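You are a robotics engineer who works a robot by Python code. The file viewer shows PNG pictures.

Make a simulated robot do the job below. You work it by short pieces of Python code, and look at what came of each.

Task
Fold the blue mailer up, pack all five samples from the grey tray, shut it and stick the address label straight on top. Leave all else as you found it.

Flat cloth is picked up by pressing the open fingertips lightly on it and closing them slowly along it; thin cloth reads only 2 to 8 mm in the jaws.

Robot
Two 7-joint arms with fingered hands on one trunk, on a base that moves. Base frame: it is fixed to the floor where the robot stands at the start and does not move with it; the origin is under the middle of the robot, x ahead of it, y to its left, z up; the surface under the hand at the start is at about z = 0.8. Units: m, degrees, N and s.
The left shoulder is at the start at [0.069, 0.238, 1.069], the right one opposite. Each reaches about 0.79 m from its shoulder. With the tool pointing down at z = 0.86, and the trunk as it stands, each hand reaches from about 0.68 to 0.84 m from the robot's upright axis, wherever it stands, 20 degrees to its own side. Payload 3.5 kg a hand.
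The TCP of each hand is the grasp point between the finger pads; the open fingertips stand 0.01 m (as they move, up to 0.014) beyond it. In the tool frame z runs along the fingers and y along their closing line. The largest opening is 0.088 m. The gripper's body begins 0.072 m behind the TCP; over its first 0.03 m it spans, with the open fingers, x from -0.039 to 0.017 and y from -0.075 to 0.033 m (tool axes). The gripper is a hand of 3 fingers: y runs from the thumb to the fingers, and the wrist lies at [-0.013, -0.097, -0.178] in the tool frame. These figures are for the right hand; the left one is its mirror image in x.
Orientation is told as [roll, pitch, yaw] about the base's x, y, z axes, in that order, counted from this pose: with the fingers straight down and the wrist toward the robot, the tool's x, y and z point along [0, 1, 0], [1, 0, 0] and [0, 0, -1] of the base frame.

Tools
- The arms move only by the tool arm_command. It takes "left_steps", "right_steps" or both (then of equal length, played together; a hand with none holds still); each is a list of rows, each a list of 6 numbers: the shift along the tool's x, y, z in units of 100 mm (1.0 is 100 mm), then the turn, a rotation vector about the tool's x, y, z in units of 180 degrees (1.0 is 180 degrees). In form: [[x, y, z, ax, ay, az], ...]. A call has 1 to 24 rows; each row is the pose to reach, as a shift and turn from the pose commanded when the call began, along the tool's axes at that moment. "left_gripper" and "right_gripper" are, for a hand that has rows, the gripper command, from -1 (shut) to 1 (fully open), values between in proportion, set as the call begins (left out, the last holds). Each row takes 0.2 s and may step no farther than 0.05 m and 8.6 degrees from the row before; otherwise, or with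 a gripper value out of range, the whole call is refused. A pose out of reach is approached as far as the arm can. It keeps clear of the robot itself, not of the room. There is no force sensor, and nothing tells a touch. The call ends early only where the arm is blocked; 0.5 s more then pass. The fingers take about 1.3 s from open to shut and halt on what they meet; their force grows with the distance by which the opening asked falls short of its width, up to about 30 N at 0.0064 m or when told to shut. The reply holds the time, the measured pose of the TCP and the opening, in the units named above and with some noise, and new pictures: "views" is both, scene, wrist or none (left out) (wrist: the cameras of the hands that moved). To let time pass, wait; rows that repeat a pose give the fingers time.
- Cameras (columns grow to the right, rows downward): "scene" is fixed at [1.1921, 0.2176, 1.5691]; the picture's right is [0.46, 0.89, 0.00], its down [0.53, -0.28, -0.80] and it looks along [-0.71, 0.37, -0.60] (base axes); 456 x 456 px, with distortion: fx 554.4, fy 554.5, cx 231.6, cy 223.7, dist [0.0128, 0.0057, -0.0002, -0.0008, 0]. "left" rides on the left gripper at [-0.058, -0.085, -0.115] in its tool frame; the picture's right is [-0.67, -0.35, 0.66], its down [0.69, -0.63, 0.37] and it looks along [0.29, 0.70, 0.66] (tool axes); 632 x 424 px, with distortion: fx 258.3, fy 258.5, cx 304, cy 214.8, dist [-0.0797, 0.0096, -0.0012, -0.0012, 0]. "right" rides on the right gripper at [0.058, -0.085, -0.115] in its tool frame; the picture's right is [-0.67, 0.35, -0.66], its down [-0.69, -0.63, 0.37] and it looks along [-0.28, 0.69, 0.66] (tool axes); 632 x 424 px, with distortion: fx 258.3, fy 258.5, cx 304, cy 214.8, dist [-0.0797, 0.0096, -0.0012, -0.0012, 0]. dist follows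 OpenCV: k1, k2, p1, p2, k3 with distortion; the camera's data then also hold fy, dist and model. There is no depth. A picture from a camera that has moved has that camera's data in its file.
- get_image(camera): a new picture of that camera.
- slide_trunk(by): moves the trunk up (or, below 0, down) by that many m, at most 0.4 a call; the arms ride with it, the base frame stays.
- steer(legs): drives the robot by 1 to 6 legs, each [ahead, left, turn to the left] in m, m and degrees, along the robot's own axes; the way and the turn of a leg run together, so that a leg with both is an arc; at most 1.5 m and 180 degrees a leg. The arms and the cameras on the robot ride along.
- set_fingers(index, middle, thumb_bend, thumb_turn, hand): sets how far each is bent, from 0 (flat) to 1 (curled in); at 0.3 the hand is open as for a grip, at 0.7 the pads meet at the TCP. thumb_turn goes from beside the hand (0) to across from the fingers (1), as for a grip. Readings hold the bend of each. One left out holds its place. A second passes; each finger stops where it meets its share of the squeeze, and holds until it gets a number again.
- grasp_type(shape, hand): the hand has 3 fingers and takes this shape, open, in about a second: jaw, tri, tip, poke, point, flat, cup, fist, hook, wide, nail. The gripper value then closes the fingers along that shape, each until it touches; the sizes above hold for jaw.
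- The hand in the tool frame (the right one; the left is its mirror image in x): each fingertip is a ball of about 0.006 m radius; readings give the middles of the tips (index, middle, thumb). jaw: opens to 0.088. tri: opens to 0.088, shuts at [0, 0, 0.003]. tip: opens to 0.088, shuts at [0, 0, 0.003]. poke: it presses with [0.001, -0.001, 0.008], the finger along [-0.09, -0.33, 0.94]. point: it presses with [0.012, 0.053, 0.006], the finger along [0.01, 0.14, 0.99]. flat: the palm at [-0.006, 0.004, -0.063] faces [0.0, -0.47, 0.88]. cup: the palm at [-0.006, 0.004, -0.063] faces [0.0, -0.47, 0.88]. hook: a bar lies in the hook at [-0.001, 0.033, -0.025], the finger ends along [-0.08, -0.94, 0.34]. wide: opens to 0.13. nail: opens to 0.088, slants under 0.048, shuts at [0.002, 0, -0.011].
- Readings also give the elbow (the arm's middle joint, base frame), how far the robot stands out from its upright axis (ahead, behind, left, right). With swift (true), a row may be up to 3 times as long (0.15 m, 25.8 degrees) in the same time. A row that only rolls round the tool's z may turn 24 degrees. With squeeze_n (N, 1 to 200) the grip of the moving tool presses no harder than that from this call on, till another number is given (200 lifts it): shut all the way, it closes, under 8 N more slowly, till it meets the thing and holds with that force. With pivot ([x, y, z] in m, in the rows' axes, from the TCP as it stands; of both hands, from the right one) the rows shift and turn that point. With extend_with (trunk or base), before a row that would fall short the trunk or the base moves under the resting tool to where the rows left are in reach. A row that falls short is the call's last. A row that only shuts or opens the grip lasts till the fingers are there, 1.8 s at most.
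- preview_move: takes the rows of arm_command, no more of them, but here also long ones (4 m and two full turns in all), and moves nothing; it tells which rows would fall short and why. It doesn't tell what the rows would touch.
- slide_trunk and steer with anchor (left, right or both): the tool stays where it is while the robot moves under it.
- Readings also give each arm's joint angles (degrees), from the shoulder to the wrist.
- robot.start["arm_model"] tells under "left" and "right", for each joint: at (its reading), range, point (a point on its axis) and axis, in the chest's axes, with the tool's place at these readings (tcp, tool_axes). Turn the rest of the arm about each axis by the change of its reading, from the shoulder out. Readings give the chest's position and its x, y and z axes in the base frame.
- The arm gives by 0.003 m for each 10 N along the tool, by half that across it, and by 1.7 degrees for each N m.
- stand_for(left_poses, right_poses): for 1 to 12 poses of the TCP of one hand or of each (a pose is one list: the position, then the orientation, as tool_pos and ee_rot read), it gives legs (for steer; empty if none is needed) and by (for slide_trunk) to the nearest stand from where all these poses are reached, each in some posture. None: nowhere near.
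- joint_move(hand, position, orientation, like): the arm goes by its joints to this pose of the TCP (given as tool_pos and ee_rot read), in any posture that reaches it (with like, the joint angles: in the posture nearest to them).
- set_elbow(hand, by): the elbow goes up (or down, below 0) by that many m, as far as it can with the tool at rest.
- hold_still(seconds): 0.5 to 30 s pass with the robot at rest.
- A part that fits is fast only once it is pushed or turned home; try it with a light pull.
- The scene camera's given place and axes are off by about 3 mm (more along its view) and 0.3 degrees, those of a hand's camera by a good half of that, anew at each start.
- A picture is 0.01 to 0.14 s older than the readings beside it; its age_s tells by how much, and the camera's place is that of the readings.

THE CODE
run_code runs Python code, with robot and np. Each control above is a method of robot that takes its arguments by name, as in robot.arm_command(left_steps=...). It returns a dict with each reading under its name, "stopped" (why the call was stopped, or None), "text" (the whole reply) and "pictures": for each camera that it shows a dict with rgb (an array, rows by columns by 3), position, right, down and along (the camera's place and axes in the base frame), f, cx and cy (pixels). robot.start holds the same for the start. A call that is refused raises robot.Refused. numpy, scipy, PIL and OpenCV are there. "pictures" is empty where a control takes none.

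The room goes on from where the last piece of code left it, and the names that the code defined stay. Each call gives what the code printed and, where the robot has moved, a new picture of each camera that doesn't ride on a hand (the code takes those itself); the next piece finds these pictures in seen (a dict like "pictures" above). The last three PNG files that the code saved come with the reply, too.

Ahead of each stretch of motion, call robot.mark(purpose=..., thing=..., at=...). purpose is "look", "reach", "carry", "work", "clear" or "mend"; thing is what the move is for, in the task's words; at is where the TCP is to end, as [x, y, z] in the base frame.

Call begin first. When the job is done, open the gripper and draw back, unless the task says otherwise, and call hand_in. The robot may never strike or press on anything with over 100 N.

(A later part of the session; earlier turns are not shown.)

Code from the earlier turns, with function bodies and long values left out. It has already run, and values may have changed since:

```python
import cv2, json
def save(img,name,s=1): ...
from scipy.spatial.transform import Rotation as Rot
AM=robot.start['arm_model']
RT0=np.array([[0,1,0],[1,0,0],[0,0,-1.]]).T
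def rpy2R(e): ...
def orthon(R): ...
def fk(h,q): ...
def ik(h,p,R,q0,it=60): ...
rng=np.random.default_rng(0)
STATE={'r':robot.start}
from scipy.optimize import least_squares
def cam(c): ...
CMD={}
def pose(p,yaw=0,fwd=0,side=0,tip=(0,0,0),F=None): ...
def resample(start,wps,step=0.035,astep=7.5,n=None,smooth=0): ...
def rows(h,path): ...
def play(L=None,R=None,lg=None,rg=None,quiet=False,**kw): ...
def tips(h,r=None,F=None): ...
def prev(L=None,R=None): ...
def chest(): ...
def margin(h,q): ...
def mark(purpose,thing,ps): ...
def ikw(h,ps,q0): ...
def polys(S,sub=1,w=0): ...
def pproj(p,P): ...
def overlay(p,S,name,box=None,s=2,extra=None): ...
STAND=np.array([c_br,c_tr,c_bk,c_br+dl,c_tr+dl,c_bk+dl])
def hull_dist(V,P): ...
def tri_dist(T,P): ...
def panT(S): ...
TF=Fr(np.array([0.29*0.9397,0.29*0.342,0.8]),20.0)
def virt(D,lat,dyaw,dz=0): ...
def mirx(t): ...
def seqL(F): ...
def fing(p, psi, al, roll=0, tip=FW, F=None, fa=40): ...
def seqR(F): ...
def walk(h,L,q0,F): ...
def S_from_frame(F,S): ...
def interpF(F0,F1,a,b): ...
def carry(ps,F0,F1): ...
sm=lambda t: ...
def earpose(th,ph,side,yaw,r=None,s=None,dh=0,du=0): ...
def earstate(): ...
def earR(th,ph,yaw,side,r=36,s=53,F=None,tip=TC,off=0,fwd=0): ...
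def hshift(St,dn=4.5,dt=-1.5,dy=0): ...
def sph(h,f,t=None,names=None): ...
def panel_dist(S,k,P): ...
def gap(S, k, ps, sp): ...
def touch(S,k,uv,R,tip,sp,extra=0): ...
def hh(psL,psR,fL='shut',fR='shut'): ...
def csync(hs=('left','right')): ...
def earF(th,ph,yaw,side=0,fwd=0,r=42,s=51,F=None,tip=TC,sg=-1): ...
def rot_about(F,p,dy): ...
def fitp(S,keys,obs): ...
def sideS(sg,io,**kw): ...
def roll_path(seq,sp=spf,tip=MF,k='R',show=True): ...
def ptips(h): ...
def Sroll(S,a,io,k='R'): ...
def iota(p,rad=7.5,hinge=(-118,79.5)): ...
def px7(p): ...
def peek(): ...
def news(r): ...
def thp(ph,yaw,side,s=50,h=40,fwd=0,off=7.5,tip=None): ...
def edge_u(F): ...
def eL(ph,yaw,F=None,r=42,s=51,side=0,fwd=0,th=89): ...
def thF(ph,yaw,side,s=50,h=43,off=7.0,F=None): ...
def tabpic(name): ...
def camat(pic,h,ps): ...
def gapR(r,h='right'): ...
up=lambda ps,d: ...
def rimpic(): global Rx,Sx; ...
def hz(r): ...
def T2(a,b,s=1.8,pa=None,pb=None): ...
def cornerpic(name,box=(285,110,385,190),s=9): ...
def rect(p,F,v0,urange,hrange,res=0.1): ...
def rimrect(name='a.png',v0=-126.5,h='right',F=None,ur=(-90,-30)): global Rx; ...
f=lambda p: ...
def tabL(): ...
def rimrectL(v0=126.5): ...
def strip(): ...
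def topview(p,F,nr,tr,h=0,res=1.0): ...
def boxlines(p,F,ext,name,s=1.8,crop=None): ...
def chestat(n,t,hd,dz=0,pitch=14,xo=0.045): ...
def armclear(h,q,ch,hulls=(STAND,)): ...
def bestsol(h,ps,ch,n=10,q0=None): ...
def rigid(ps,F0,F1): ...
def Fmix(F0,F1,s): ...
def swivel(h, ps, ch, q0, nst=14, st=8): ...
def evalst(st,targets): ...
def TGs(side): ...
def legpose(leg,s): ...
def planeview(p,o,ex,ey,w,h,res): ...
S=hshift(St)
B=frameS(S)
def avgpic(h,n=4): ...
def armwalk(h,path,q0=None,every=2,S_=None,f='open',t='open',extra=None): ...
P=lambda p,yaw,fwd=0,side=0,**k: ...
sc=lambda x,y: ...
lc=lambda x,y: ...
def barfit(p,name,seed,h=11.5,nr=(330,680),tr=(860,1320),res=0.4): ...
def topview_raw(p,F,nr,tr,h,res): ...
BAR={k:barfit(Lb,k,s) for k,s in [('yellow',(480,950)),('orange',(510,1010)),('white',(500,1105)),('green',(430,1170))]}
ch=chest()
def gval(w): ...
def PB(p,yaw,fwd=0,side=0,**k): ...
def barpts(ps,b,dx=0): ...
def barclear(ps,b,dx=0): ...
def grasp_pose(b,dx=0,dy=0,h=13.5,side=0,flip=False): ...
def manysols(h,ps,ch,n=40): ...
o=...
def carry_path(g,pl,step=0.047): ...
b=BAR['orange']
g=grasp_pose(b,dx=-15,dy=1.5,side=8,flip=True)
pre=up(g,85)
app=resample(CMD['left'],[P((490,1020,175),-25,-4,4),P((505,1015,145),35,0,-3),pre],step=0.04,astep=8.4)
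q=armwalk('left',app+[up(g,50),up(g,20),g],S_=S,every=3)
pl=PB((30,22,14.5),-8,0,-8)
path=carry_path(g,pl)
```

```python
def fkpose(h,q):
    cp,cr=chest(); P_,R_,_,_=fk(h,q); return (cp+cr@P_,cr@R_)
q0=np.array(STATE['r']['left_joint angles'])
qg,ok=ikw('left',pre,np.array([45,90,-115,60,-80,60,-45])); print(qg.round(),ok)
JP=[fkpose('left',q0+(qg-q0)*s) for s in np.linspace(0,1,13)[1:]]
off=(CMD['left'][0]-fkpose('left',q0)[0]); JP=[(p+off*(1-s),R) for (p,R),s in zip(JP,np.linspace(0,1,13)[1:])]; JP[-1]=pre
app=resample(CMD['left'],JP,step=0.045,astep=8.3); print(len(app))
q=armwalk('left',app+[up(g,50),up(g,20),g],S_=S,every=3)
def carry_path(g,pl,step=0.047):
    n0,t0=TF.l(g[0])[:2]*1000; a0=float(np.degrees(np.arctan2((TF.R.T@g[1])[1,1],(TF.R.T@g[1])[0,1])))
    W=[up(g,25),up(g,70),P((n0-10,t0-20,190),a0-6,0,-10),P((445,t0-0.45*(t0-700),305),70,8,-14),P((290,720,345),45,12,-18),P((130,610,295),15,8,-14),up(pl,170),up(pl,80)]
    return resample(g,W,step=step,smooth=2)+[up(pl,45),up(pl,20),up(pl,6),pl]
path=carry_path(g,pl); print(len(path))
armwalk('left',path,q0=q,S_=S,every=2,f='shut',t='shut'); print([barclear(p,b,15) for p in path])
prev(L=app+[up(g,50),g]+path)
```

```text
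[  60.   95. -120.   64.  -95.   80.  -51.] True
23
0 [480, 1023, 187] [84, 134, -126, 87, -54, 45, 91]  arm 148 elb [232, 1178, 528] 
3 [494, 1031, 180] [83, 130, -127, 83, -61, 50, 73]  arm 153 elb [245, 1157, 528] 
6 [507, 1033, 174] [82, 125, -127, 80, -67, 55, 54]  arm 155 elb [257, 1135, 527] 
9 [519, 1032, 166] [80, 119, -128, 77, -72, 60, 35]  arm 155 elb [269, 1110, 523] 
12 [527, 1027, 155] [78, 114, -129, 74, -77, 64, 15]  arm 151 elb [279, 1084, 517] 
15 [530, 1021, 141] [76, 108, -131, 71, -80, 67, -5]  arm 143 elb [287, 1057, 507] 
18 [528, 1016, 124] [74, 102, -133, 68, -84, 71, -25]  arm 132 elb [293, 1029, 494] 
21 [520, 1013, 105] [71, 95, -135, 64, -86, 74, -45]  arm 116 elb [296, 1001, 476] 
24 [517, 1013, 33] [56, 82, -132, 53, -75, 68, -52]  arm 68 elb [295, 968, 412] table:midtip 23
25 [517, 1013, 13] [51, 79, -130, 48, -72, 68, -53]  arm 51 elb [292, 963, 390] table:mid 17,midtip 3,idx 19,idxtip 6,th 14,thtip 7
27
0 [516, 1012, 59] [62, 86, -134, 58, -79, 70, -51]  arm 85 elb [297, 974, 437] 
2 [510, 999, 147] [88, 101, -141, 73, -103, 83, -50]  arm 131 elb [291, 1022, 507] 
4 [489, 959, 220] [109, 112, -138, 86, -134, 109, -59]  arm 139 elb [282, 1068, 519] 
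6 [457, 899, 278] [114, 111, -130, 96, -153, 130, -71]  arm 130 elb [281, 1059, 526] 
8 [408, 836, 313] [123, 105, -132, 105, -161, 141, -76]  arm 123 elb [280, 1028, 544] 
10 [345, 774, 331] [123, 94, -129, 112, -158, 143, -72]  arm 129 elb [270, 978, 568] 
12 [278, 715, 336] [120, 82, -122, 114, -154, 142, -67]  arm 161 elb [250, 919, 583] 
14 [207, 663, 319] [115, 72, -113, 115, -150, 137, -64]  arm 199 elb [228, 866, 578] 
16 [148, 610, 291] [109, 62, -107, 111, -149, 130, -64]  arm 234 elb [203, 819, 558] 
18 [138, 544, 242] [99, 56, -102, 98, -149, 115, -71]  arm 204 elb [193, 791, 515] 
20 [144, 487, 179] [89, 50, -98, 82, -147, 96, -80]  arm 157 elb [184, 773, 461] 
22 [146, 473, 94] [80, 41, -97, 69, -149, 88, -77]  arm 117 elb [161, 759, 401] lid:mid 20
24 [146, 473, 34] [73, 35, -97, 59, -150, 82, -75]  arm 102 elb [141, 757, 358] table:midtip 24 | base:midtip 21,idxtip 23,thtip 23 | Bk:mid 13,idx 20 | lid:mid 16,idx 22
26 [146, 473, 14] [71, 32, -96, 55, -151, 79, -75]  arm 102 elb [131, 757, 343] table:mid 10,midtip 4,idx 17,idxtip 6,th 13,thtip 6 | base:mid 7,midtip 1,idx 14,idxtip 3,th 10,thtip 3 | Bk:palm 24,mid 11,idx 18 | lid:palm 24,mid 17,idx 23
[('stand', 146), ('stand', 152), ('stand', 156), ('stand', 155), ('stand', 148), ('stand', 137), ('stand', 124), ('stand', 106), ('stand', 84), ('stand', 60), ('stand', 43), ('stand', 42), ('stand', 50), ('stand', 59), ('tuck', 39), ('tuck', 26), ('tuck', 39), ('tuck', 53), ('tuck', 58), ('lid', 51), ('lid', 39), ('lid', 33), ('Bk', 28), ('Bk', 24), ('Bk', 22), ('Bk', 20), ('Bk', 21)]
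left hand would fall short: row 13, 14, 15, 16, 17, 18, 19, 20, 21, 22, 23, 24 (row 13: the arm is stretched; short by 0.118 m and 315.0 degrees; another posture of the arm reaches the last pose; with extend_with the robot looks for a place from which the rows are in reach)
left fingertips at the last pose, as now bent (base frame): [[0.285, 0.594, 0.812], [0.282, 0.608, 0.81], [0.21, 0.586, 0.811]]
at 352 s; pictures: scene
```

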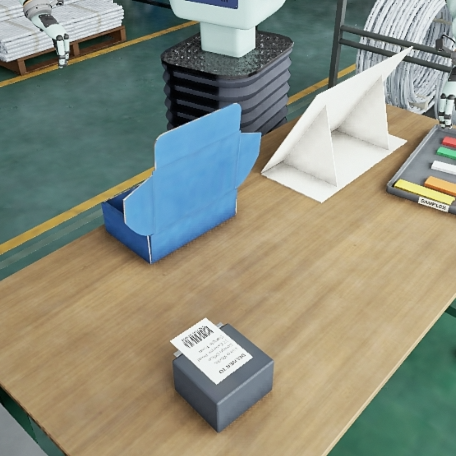

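```python
_rows0=rows
def rows(h,path):
    out=[list(x) for x in _rows0(h,path)]; last=np.zeros(3)
    for x in out:
        v=np.array(x[3:]); n=np.linalg.norm(v)
        if n>1e-6:
            alt=v*(1-2/n)
            if np.linalg.norm(alt-last)<np.linalg.norm(v-last): v=alt
        x[3:]=[float(a) for a in v]; last=v
    return out
def carry_path(g,pl,step=0.047):
    n0,t0=TF.l(g[0])[:2]*1000; a0=float(np.degrees(np.arctan2((TF.R.T@g[1])[1,1],(TF.R.T@g[1])[0,1])))
    W=[up(g,25),up(g,65),P((n0,t0-20,185),a0-22,0,-13),P((460,t0-0.5*(t0-690),305),38,0,-20),P((295,705,350),10,0,-25),P((125,605,300),-6,0,-20),up(pl,170),up(pl,80)]
    return resample(g,W,step=step,smooth=2,astep=8)+[up(pl,45),up(pl,20),up(pl,6),pl]
path=carry_path(g,pl); print(len(path))
armwalk('left',path,q0=q,S_=S,every=2,f='shut',t='shut'); print([barclear(p,b,15) for p in path])
prev(L=app+[up(g,50),g]+path)
```

```text
28
0 [517, 1012, 57] [61, 86, -134, 57, -79, 70, -51]  arm 84 elb [297, 973, 435] 
2 [516, 1001, 137] [88, 103, -142, 77, -108, 76, -48]  arm 121 elb [290, 1030, 507] 
4 [506, 968, 202] [104, 119, -135, 93, -139, 94, -60]  arm 128 elb [274, 1103, 512] 
6 [484, 911, 255] [105, 124, -123, 104, -151, 101, -71]  arm 125 elb [266, 1124, 511] 
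8 [451, 850, 299] [107, 124, -115, 113, -155, 103, -79]  arm 131 elb [265, 1124, 513] 
10 [391, 790, 324] [110, 120, -111, 121, -155, 106, -80]  arm 132 elb [272, 1103, 520] 
12 [323, 731, 340] [112, 112, -109, 127, -154, 107, -77]  arm 145 elb [279, 1064, 533] 
14 [250, 679, 336] [113, 100, -108, 130, -152, 107, -70]  arm 161 elb [278, 999, 553] 
16 [175, 632, 313] [111, 84, -107, 128, -149, 106, -63]  arm 189 elb [258, 918, 564] 
18 [135, 577, 274] [106, 69, -105, 116, -147, 102, -63]  arm 212 elb [229, 847, 549] 
20 [140, 511, 215] [98, 55, -105, 94, -142, 95, -71]  arm 192 elb [195, 790, 508] 
22 [145, 476, 139] [89, 44, -105, 75, -141, 87, -75]  arm 155 elb [164, 758, 450] 
24 [146, 473, 60] [80, 37, -104, 64, -143, 80, -72]  arm 120 elb [144, 751, 391] Bk:mid 17,idx 24 | lid:mid 16,idx 23
26 [146, 473, 20] [75, 32, -104, 56, -144, 76, -71]  arm 113 elb [129, 750, 360] table:mid 16,midtip 10,idx 23,idxtip 12,th 19,thtip 12 | base:mid 13,midtip 7,idx 20,idxtip 9,th 16,thtip 9 | Bk:mid 12,idx 19 | lid:palm 24,mid 17,idx 22
27 [146, 473, 14] [75, 32, -104, 55, -144, 76, -71]  arm 112 elb [126, 750, 355] table:mid 10,midtip 4,idx 17,idxtip 6,th 13,thtip 6 | base:mid 7,midtip 1,idx 14,idxtip 3,th 10,thtip 3 | Bk:palm 24,mid 11,idx 18 | lid:palm 24,mid 17,idx 23
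[('stand', 147), ('stand', 155), ('stand', 160), ('stand', 162), ('stand', 159), ('stand', 154), ('stand', 149), ('stand', 142), ('stand', 130), ('stand', 109), ('stand', 84), ('stand', 61), ('stand', 47), ('stand', 46), ('stand', 46), ('tuck', 53), ('tuck', 48), ('tuck', 65), ('tuck', 71), ('dL', 59), ('lid', 49), ('lid', 40), ('lid', 34), ('Bk', 28), ('Bk', 24), ('Bk', 22), ('Bk', 20), ('Bk', 21)]
every row is in reach
left fingertips at the last pose, as now bent (base frame): [[0.285, 0.594, 0.812], [0.282, 0.608, 0.81], [0.21, 0.586, 0.811]]
at 352 s; pictures: scene
```

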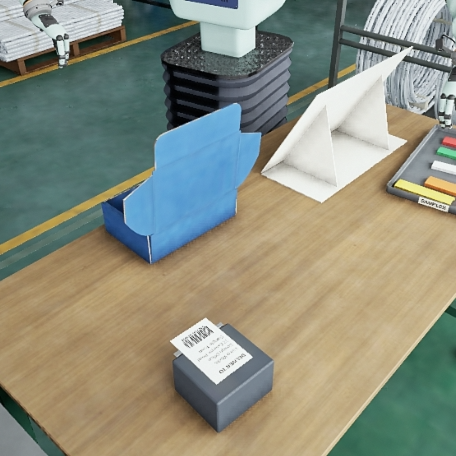

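```python
def gval(w): return float(np.clip((w-45.7)/43.7,-1,1))
def armnow():
    r=STATE['r']; c,P_=armclear('left',np.array(r['left_joint angles']),chest()); 
    print('t',r['time'],r['stopped'],'tcp',(TF.l(np.array(r['left_tool_pos']))*1000).round(1),'err',(TF.R.T@(np.array(r['left_tool_pos'])-CMD['left'][0])*1000).round(1),'w',r['left_grip_width'],'q',np.round(r['left_joint angles']).astype(int).tolist(),'arm',round(c),'elb',np.round(TF.l(np.array(r['left_elbow']))*1000),'chest z',r['chest position'][2])
mark('reach','orange sample in the grey tray',g)
r=play(L=app,lg=gval(51),quiet=True); news(r); armnow()
Lc=avgpic('left',3); save(Lc['rgb'],'l.png',1.8); save(topview(Lc,TF,(330,680),(860,1320),12,0.42),'a.png')
BAR2={k:barfit(Lc,k,s) for k,s in [('yellow',(480,950)),('orange',(490,1010)),('white',(480,1100)),('green',(450,1175)),('red',(440,1240))]}
armwalk('left',[up(g,50),up(g,20),g],every=5)
```

```text
[]
t 356.7 None tcp [ 517.4 1012.4   95.5] err [ 0.6 -0.8 -3. ] w 0.0498 q [61, 95, -122, 64, -94, 79, -51] arm 110 elb [ 297. 1005.  465.] chest z 1.2302
yellow centre 481.1 948.5 L 139.5 W 36.4 ang 6.3
no seed orange
white centre 435.4 1111.8 L 276.2 W 161.0 ang -23.6
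no seed green
no seed red
0 [517, 1013, 64] [55, 89, -121, 59, -88, 74, -50]  arm 88 elb [299, 990, 438] 
2 [517, 1013, 13] [46, 80, -119, 48, -81, 71, -52]  arm 51 elb [294, 975, 388] table:mid 17,midtip 3,idx 19,idxtip 6,th 14,thtip 7
at 357 s; pictures: scene, l.png, a.png
```

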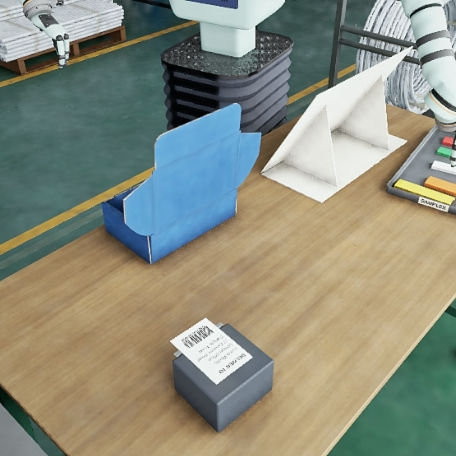

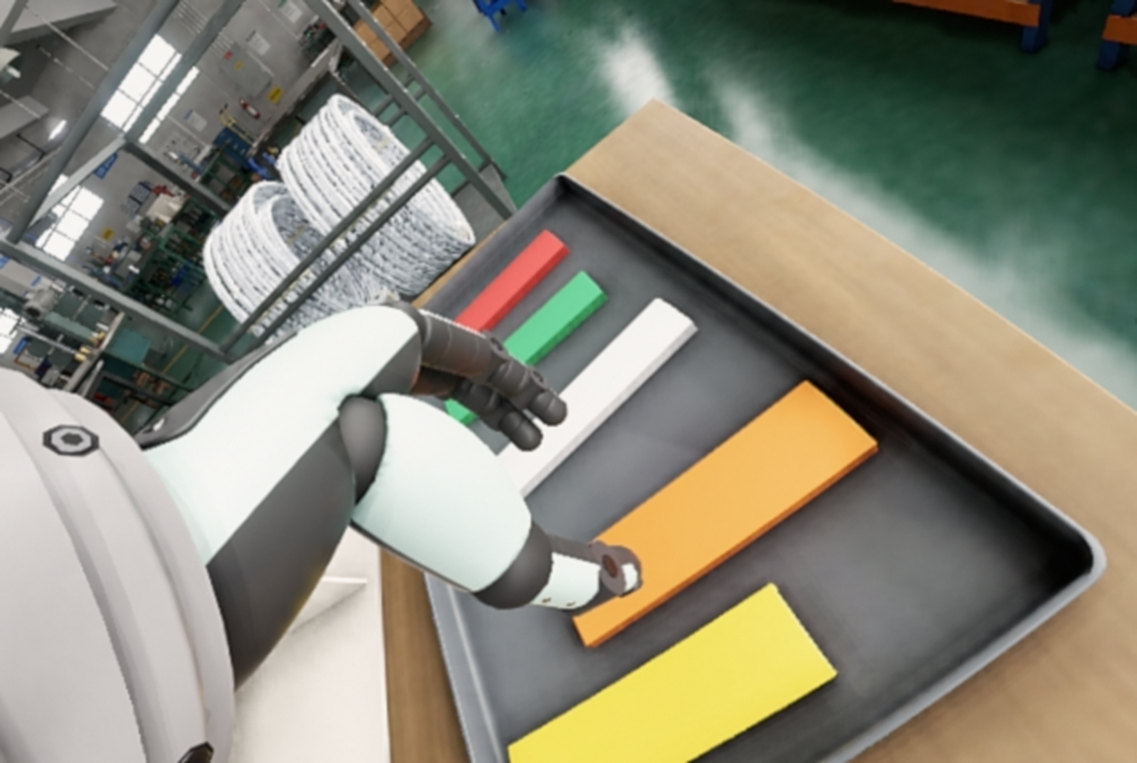

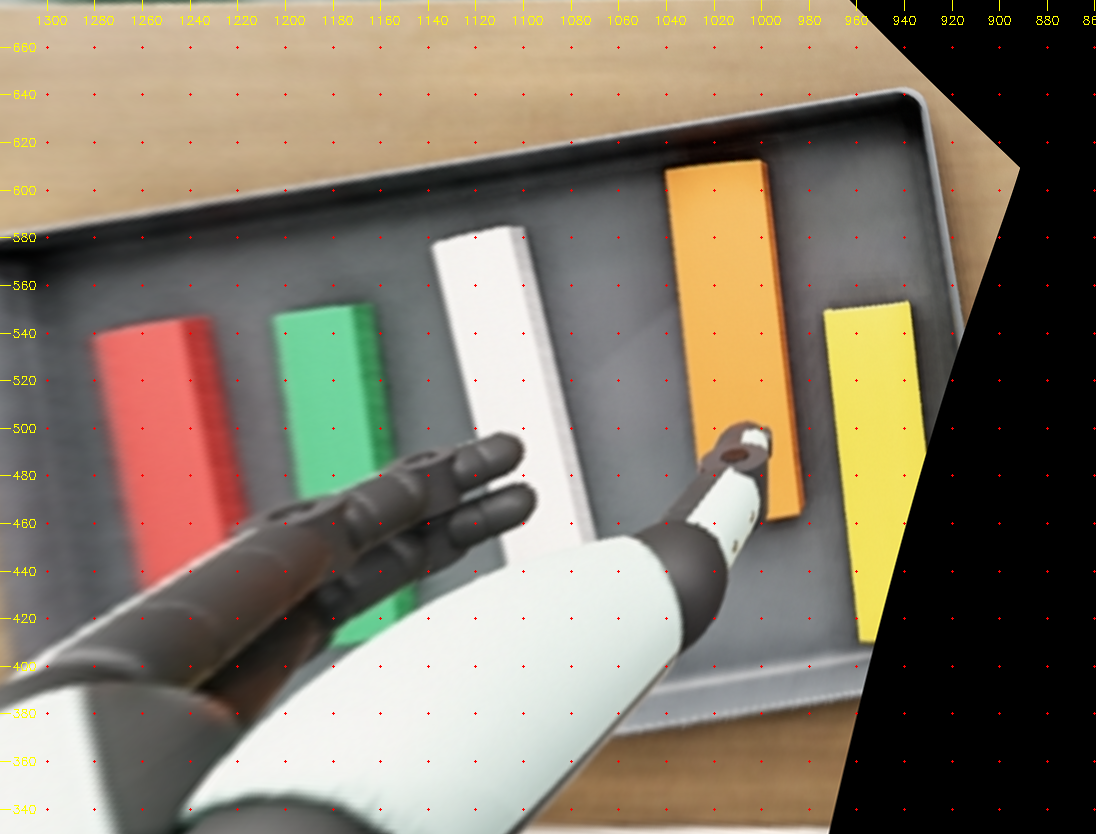

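```python
C=TF.l(np.array(Lc['position']))*1000; print(C)
im=topview_raw(Lc,TF,(490,560),(970,1290),12,0.25); 
for t in range(980,1290,10):
    x=int((1290-t)/0.25)-1; cv2.line(im,(x,0),(x,8),(255,255,0),1)
    if t%20==0: cv2.putText(im,str(t),(x-14,22),0,0.4,(255,255,0))
save(im,'a.png')
row=im[int((560-525)/0.25)-4:int((560-525)/0.25)+4].astype(float).mean(0); ts=np.arange(970,1290,0.25)[::-1]
gr=np.linalg.norm(np.gradient(cv2.GaussianBlur(row[None],(0,0),1.5)[0],axis=0),axis=1)
from scipy.signal import find_peaks
pk,_=find_peaks(gr,height=1.2,distance=8); print([(ts[i],round(gr[i],1),row[i].round().tolist()) for i in pk])
save(Lc['rgb'][115:290,255:500],'l.png',4.5)
```

```text
[569.92141676 932.96179399 215.58452352]
[(np.float64(1278.25), np.float64(4.6), [162.0, 101.0, 100.0]), (np.float64(1240.0), np.float64(5.3), [211.0, 82.0, 76.0]), (np.float64(1229.0), np.float64(3.3), [134.0, 62.0, 63.0]), (np.float64(1201.75), np.float64(6.0), [112.0, 166.0, 135.0]), (np.float64(1168.75), np.float64(8.5), [82.0, 178.0, 120.0]), (np.float64(1160.5), np.float64(4.1), [59.0, 111.0, 77.0]), (np.float64(1157.5), np.float64(3.0), [70.0, 88.0, 80.0]), (np.float64(1151.75), np.float64(1.5), [95.0, 104.0, 103.0]), (np.float64(1130.0), np.float64(1.7), [108.0, 113.0, 114.0]), (np.float64(1126.25), np.float64(20.4), [178.0, 180.0, 178.0]), (np.float64(1092.5), np.float64(5.7), [230.0, 228.0, 225.0]), (np.float64(1086.25), np.float64(22.3), [144.0, 142.0, 142.0]), (np.float64(1083.25), np.float64(3.9), [93.0, 94.0, 97.0]), (np.float64(1033.5), np.float64(4.1), [102.0, 97.0, 99.0]), (np.float64(1031.25), np.float64(19.6), [180.0, 142.0, 94.0]), (np.float64(990.75), np.float64(18.5), [212.0, 136.0, 58.0]), (np.float64(988.5), np.float64(19.3), [121.0, 70.0, 44.0]), (np.float64(985.25),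 np.float64(3.2), [72.0, 64.0, 63.0]), (np.float64(981.25), np.float64(1.9), [90.0, 83.0, 83.0]), (np.float64(977.25), np.float64(1.2), [96.0, 90.0, 89.0]), (np.float64(971.5), np.float64(40.0), [172.0, 160.0, 85.0])]
at 357 s; pictures: a.png, l.png
```

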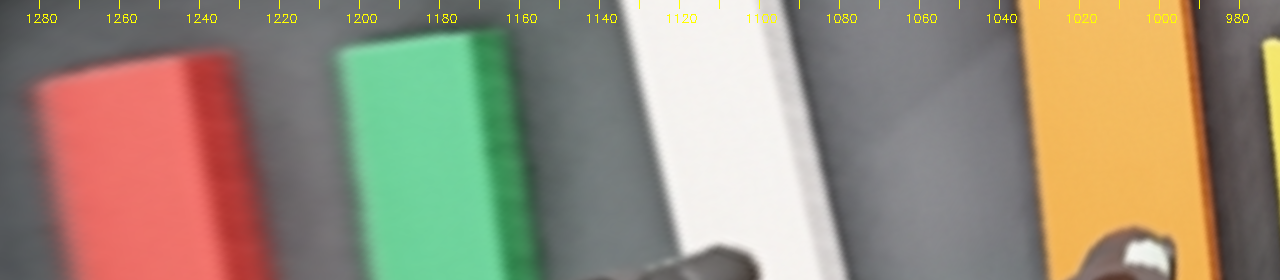

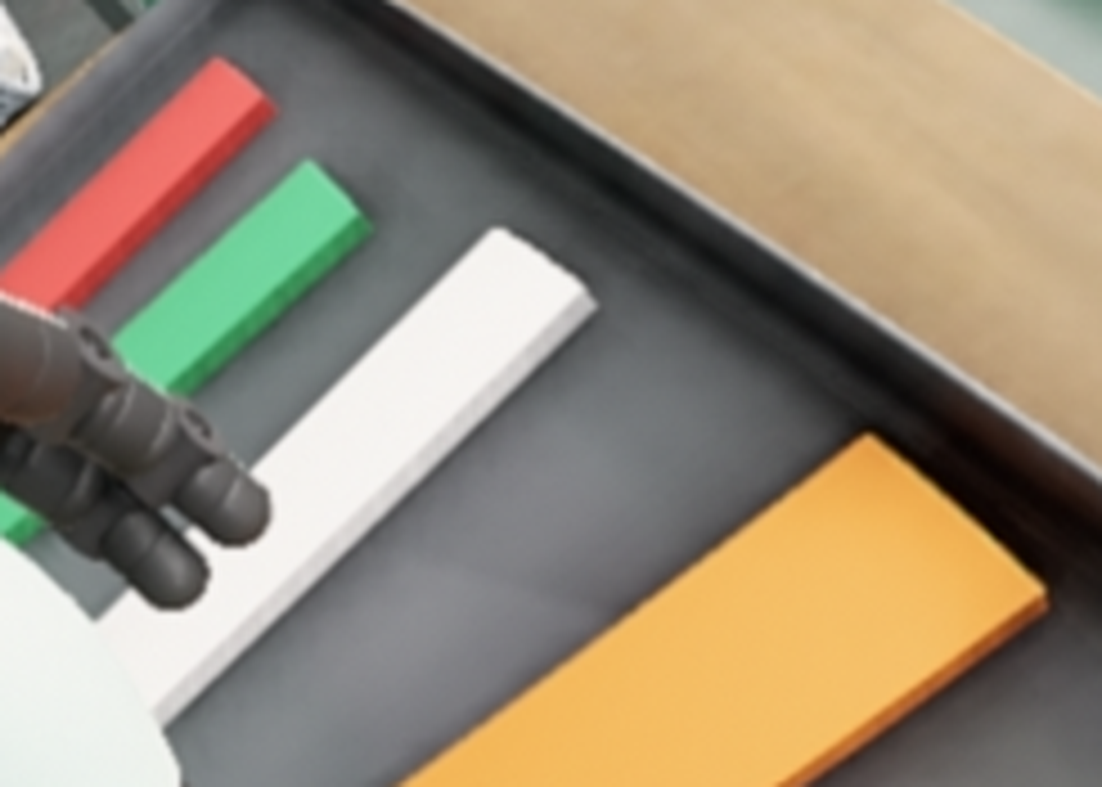

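```python
BAR['orange']=dict(n=535.5,t=1012.6,L=150,W=40,a=6.3)
BAR['yellow']=dict(n=481,t=948.7,L=140,W=36.5,a=6.3); BAR['white'].update(n=508.5,t=1106.5,W=32.5)
BAR['green']=dict(n=479,t=1179.5,L=141,W=32.5,a=8); BAR['red']=dict(n=470,t=1248,L=146,W=37,a=10)
b=BAR['orange']; g=grasp_pose(b,dx=-17,dy=0.3,h=14,side=3,flip=True)
dn=resample(CMD['left'],[up(g,45),up(g,14)],n=3)+[up(g,4),g]
armwalk('left',dn,every=9)
r=play(L=dn,quiet=True); news(r); armnow(); print(tips('left',F=TF).round(1).tolist())
r=play(L=[g],lg=-1,squeeze_n=15,quiet=True); news(r); armnow(); print(tips('left',F=TF).round(1).tolist(),gapR(r,'left'))
mark('carry','orange sample',PB((30,22,14.5),-8))
r=play(L=[up(g,8),up(g,25)],quiet=True); news(r); armnow(); print(gapR(r,'left'))
Lx=cam('left'); save(Lx['rgb'],'l.png',1.8)
```

```text
0 [518, 1012, 75] [56, 90, -121, 56, -86, 78, -57]  arm 95 elb [299, 991, 441] 
4 [519, 1011, 14] [44, 77, -117, 38, -75, 77, -65]  arm 43 elb [290, 970, 370] table:mid 18,midtip 5,idx 19,idxtip 6,th 15,thtip 8
[]
t 358.2 None tcp [ 517.9 1010.1   12.9] err [-0.7 -0.9 -1.1] w 0.0499 q [44, 78, -116, 40, -77, 77, -64] arm 44 elb [290. 972. 372.] chest z 1.2303
[[519.6, 1040.7, 10.2], [505.6, 1038.8, 9.6], [521.0, 978.7, 9.6]]
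[]
t 358.9 None tcp [ 518.6 1011.5   14. ] err [ 0.1  0.5 -0. ] w 0.0398 q [43, 77, -116, 39, -77, 78, -65] arm 44 elb [288. 973. 372.] chest z 1.2301
[[521.8, 1034.9, 11.3], [507.2, 1036.6, 10.9], [522.0, 984.5, 11.2]] 51.8
[]
t 359.8 None tcp [ 518.2 1009.1   37. ] err [-0.4 -1.9 -2. ] w 0.0357 q [48, 83, -118, 46, -80, 78, -62] arm 67 elb [301. 977. 403.] chest z 1.2304
46.9
at 360 s; pictures: scene, l.png
```

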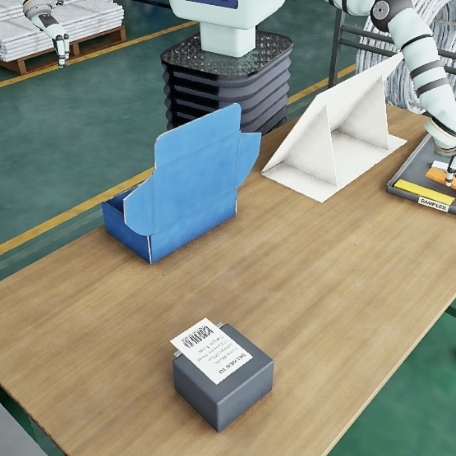

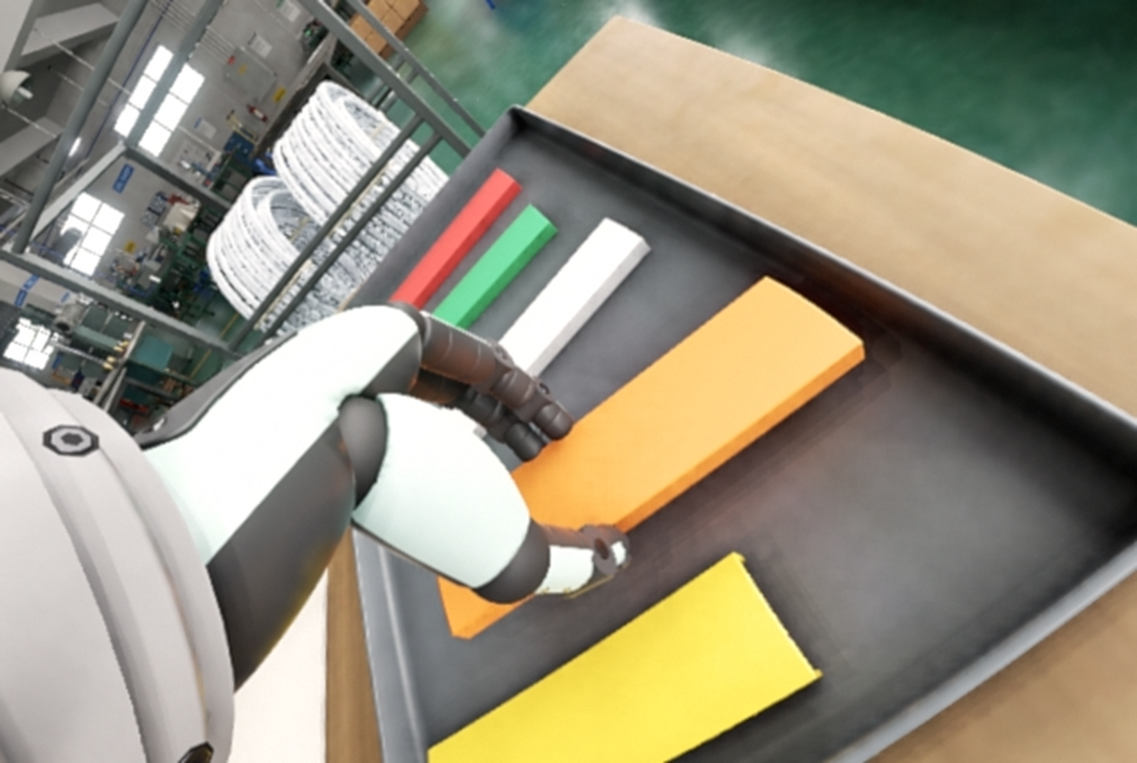

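```python
CAMP=np.array([-0.058,-0.085,-0.115])
def toolpose(h='left'):
    r=STATE['r']; return np.array(r[h+'_tool_pos']),rpy2R(r[h+'_ee_rot'])
def camtool(p,h='left'):
    # tool pose implied by a hand picture
    m=1 if h=='left' else -1
    A=np.array([[-0.67,-0.35*m,0.66*m],[0.69*m,-0.63,0.37],[0.29*m,0.70,0.66]]).T
    Wd=np.array([p['right'],p['down'],p['along']]).T
    R=orthon(Wd@np.linalg.inv(A)); return np.array(p['position'])-R@(CAMP*[m,1,1]),R
def heldcorners(b,g):
    a=np.radians(b['a']); ex=np.array([np.cos(a),np.sin(a),0]); ey=np.array([-np.sin(a),np.cos(a),0]); c=np.array([b['n'],b['t'],0.])
    Q=np.array([TF.w((c+ex*x+ey*y+[0,0,z])/1000) for z in (12,4) for x in (-b['L']/2,b['L']/2) for y in (-b['W']/2,b['W']/2)])
    return (Q-g[0])@g[1]
HC=heldcorners(b,g); tp=toolpose()
overlay(Lx,None,'l.png',box=(200,120,520,400),s=3.5,extra=tp[0]+HC@tp[1].T)
```

```text
at 360 s; pictures: l.png
```

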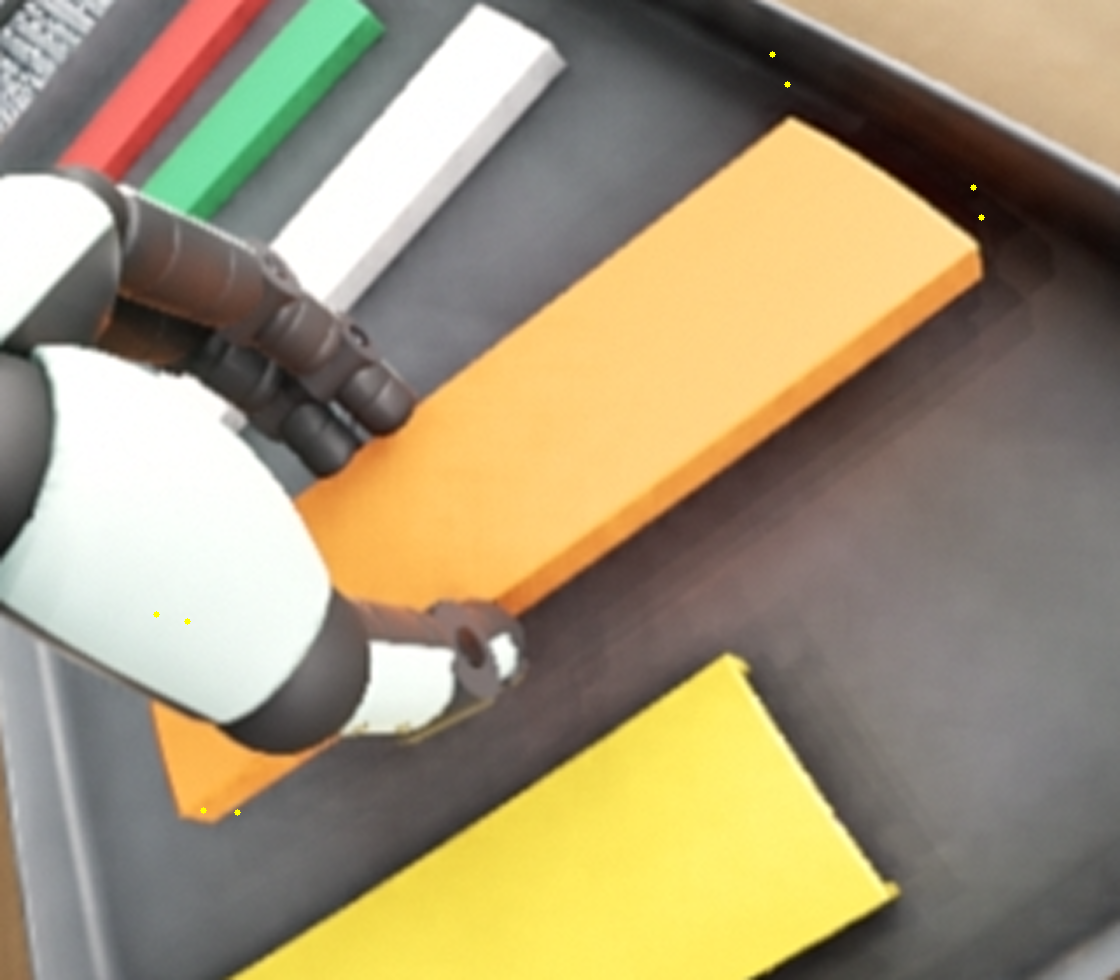

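```python
zc=lambda x,y:(np.array([x,y])+.5)/3.5-.5+[200,120]
obs=[(3,zc(791,117)),(2,zc(979,246)),(6,zc(983,276)),(0,zc(181,815)),(4,zc(213,824))]
def held(x): 
    Rr=Rot.from_rotvec(np.radians(x[:3])).as_matrix(); return HC@Rr.T+x[3:]/1000
o=least_squares(lambda x:np.r_[np.concatenate([pproj(Lx,(tp[0]+tp[1]@held(x)[i])[None])[0]-uv for i,uv in obs]),x[3:]*0.4],np.zeros(6)); print(o.x.round(1),o.fun.round(1))
print((TF.l(tp[0]+held(o.x)@tp[1].T)*1000).round(1))
L2=cam('left'); save(np.hstack([Lx['rgb'][140:260,380:520],L2['rgb'][140:260,380:520]]),'l.png',4.5)
```

```text
[ 1.5  7.6 -0.7  0.6 -0.8  2.7] [ 0.1 -0.1  0.2 -0.2 -0.2  0.1 -0.   0.4 -0.2 -0.4  0.2 -0.3  1.1]
[[ 463.   981.3   40.4]
 [ 458.1 1021.    39.3]
 [ 610.7  999.    20.9]
 [ 605.8 1038.7   19.8]
 [ 462.   980.9   32.5]
 [ 457.1 1020.6   31.4]
 [ 609.6  998.6   12.9]
 [ 604.7 1038.3   11.9]]
at 360 s; pictures: l.png
```

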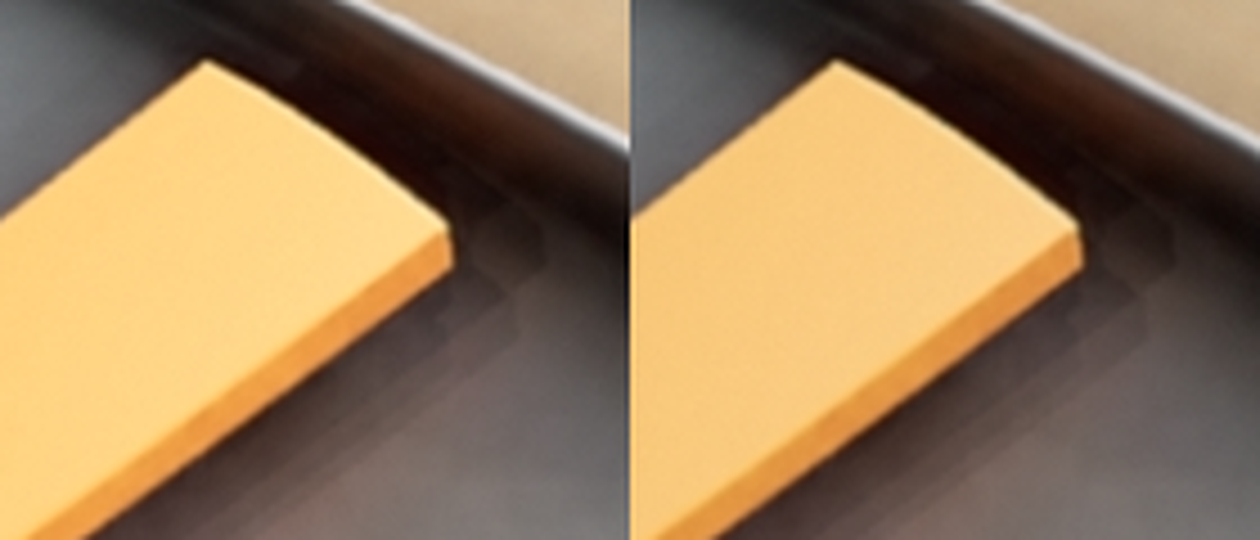

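```python
a_=np.radians(b['a']); b2=dict(b,n=b['n']-17*np.cos(a_),t=b['t']-17*np.sin(a_))
g1=grasp_pose(b2,dx=-17,dy=0.3,h=14,side=3,flip=True); g2=grasp_pose(b2,dx=0,dy=0.8,h=11,side=1,flip=True)
mark('mend','orange sample (grip it at its middle)',g2)
r=play(L=[up(g1,8),g1],quiet=True)
r=play(L=[g1,g1,up(g2,4),g2],lg=gval(48),quiet=True); armnow(); print(tips('left',F=TF).round(1).tolist())
La_=cam('left')
r=play(L=[g2],lg=-1,squeeze_n=10,quiet=True); armnow(); print(tips('left',F=TF).round(1).tolist(),gapR(r,'left'))
Lb_=cam('left'); tp0=toolpose()
mark('carry','orange sample',PB((30,22,14.5),-8))
r=play(L=[up(g2,5),up(g2,13),up(g2,28)],quiet=True); armnow(); print(gapR(r,'left'),r['left_fingertips'])
Lx=cam('left'); save(np.hstack([Lb_['rgb'][140:400,230:500],Lx['rgb'][140:400,230:500]]),'l.png',2.6)
```

```text
t 362.7 None tcp [ 516.3 1011.6   14.7] err [-2.2  0.1  3.7] w 0.0483 q [42, 76, -115, 34, -75, 81, -70] arm 37 elb [288. 973. 361.] chest z 1.2303
[[518.0, 1039.7, 12.2], [502.6, 1042.4, 12.1], [519.8, 981.8, 12.2]]
t 363.4 None tcp [ 516.7 1010.2   13.7] err [-1.8 -1.3  2.7] w 0.0383 q [42, 76, -115, 35, -75, 81, -70] arm 36 elb [290. 972. 362.] chest z 1.2289
[[518.6, 1035.4, 11.1], [504.1, 1034.8, 10.4], [519.4, 987.8, 11.6]] 47.9
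t 364.5 None tcp [ 519.4 1009.7   36.6] err [ 0.9 -1.9 -2.4] w 0.0364 q [46, 82, -116, 43, -79, 80, -67] arm 64 elb [294. 978. 394.] chest z 1.2293
47.6 [[-0.0049, 0.0238, 0.0027], [0.0092, 0.0262, 0.0033], [-0.0002, -0.0226, 0.0021]]
at 365 s; pictures: scene, l.png
```

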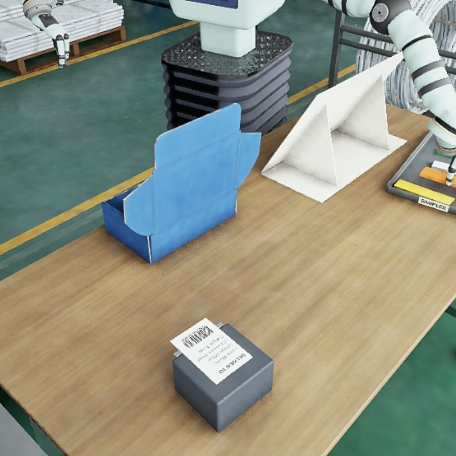

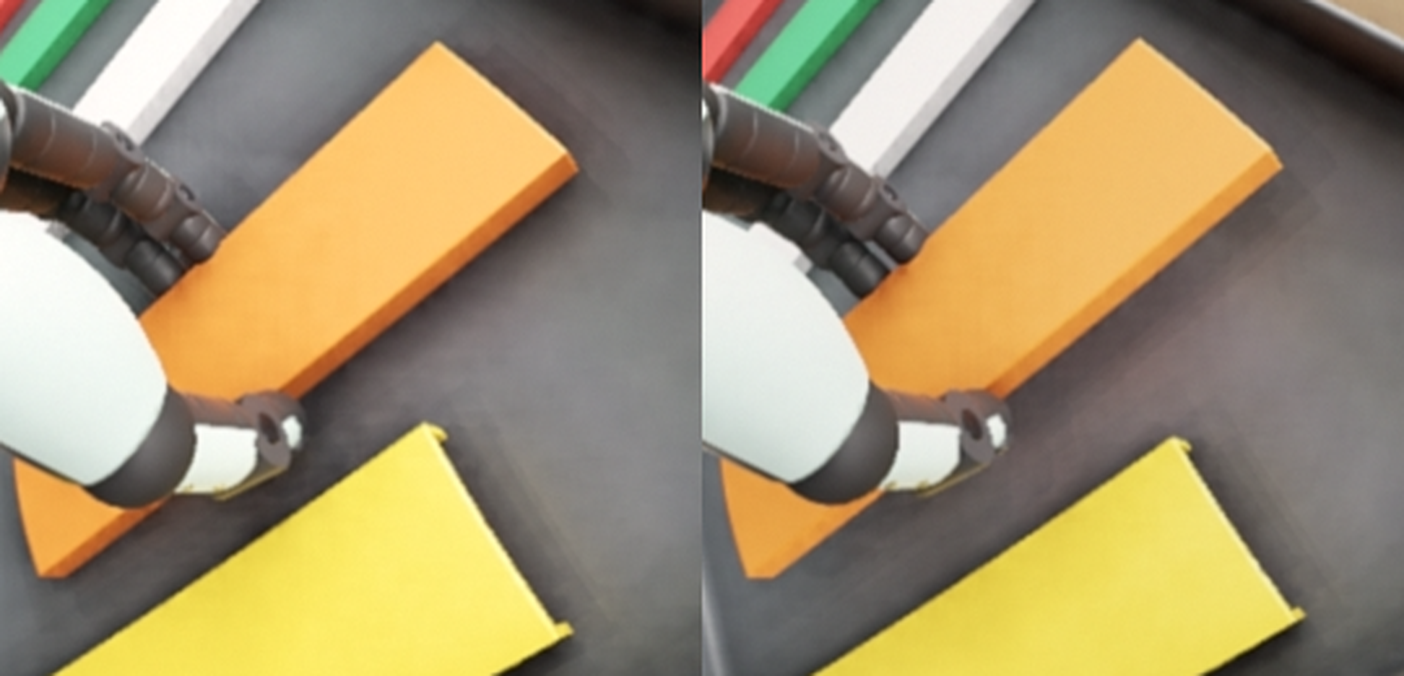

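```python
def carry_path(g,pl,step=0.047,start=None):
    n0,t0=TF.l(g[0])[:2]*1000; a0=float(np.degrees(np.arctan2((TF.R.T@g[1])[1,1],(TF.R.T@g[1])[0,1])))
    W=[up(g,70),P((n0,t0-20,185),a0-22,0,-10),P((460,t0-0.5*(t0-690),305),38,0,-18),P((295,705,350),10,0,-22),P((125,605,300),-8,0,-17),up(pl,170),up(pl,95)]
    return resample(start or g,W,step=step,smooth=2,astep=8)
def down_path(pl): return [up(pl,55),up(pl,25),up(pl,8),pl]
pl=PB((30,14,13.5),-12,0,-1)
path=carry_path(g2,pl,start=CMD['left']); print(len(path))
armwalk('left',path+down_path(pl),S_=S,every=4,f='shut',t='shut'); print([barclear(p,b)[1] for p in path+down_path(pl)]); prev(L=path+down_path(pl))
```

```text
24
0 [519, 1009, 79] [54, 88, -119, 51, -84, 83, -66]  arm 96 elb [297, 988, 432] 
4 [506, 961, 209] [83, 117, -115, 92, -133, 91, -62]  arm 136 elb [274, 1091, 525] 
8 [448, 846, 301] [89, 122, -99, 112, -148, 100, -78]  arm 135 elb [263, 1113, 533] 
12 [321, 729, 340] [94, 111, -90, 126, -151, 108, -80]  arm 148 elb [278, 1056, 537] 
16 [176, 633, 314] [96, 84, -89, 127, -154, 116, -75]  arm 191 elb [269, 917, 534] 
20 [139, 513, 221] [90, 56, -92, 92, -151, 106, -87]  arm 166 elb [204, 793, 479] 
24 [146, 465, 68] [75, 34, -92, 56, -151, 89, -91]  arm 113 elb [135, 750, 370] Bk:mid 22 | lid:mid 17,idx 25
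27 [146, 465, 13] [70, 27, -90, 43, -151, 81, -91]  arm 117 elb [106, 750, 329] table:mid 10,midtip 4,idx 16,idxtip 5,th 12,thtip 5 | base:mid 7,midtip 1,idx 13,idxtip 2,th 9,thtip 2 | Bk:palm 25,mid 11,idx 19 | lid:palm 24,mid 18,idx 25
[133, 140, 144, 145, 142, 137, 133, 127, 116, 96, 72, 52, 40, 43, 36, 51, 46, 66, 71, 56, 45, 35, 28, 23, 18, 15, 13, 12]
every row is in reach
left fingertips at the last pose, as now bent (base frame): [[0.274, 0.583, 0.81], [0.275, 0.597, 0.81], [0.227, 0.582, 0.811]]
at 365 s; pictures: scene
```

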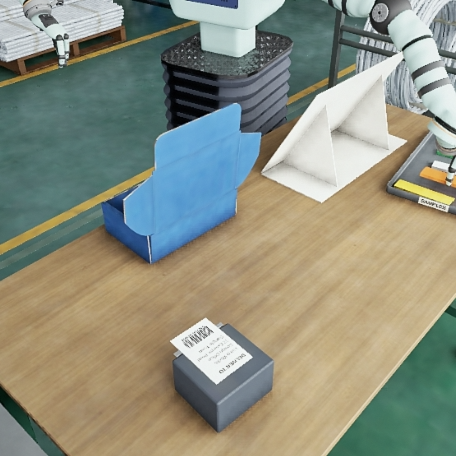

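```python
mark('carry','orange sample',pl)
r=play(L=path,quiet=True); news(r); armnow()
Lx=cam('left'); Rx=cam('right'); Sx=cam('scene')
HC=heldcorners(b2,g2); HC[:,2]-=0.003
overlay(Lx,S,'l.png',s=1.8,extra=toolpose()[0]+HC@toolpose()[1].T); overlay(Rx,S,'r.png',box=(180,0,460,260),s=4)
```

```text
[]
t 369.9 None tcp [144.2 462.9 108.7] err [-1.3 -2.1  0.2] w 0.0357 q [83, 39, -98, 64, -144, 90, -89] arm 136 elb [145. 749. 412.] chest z 1.2305
at 370 s; pictures: scene, l.png, r.png
```

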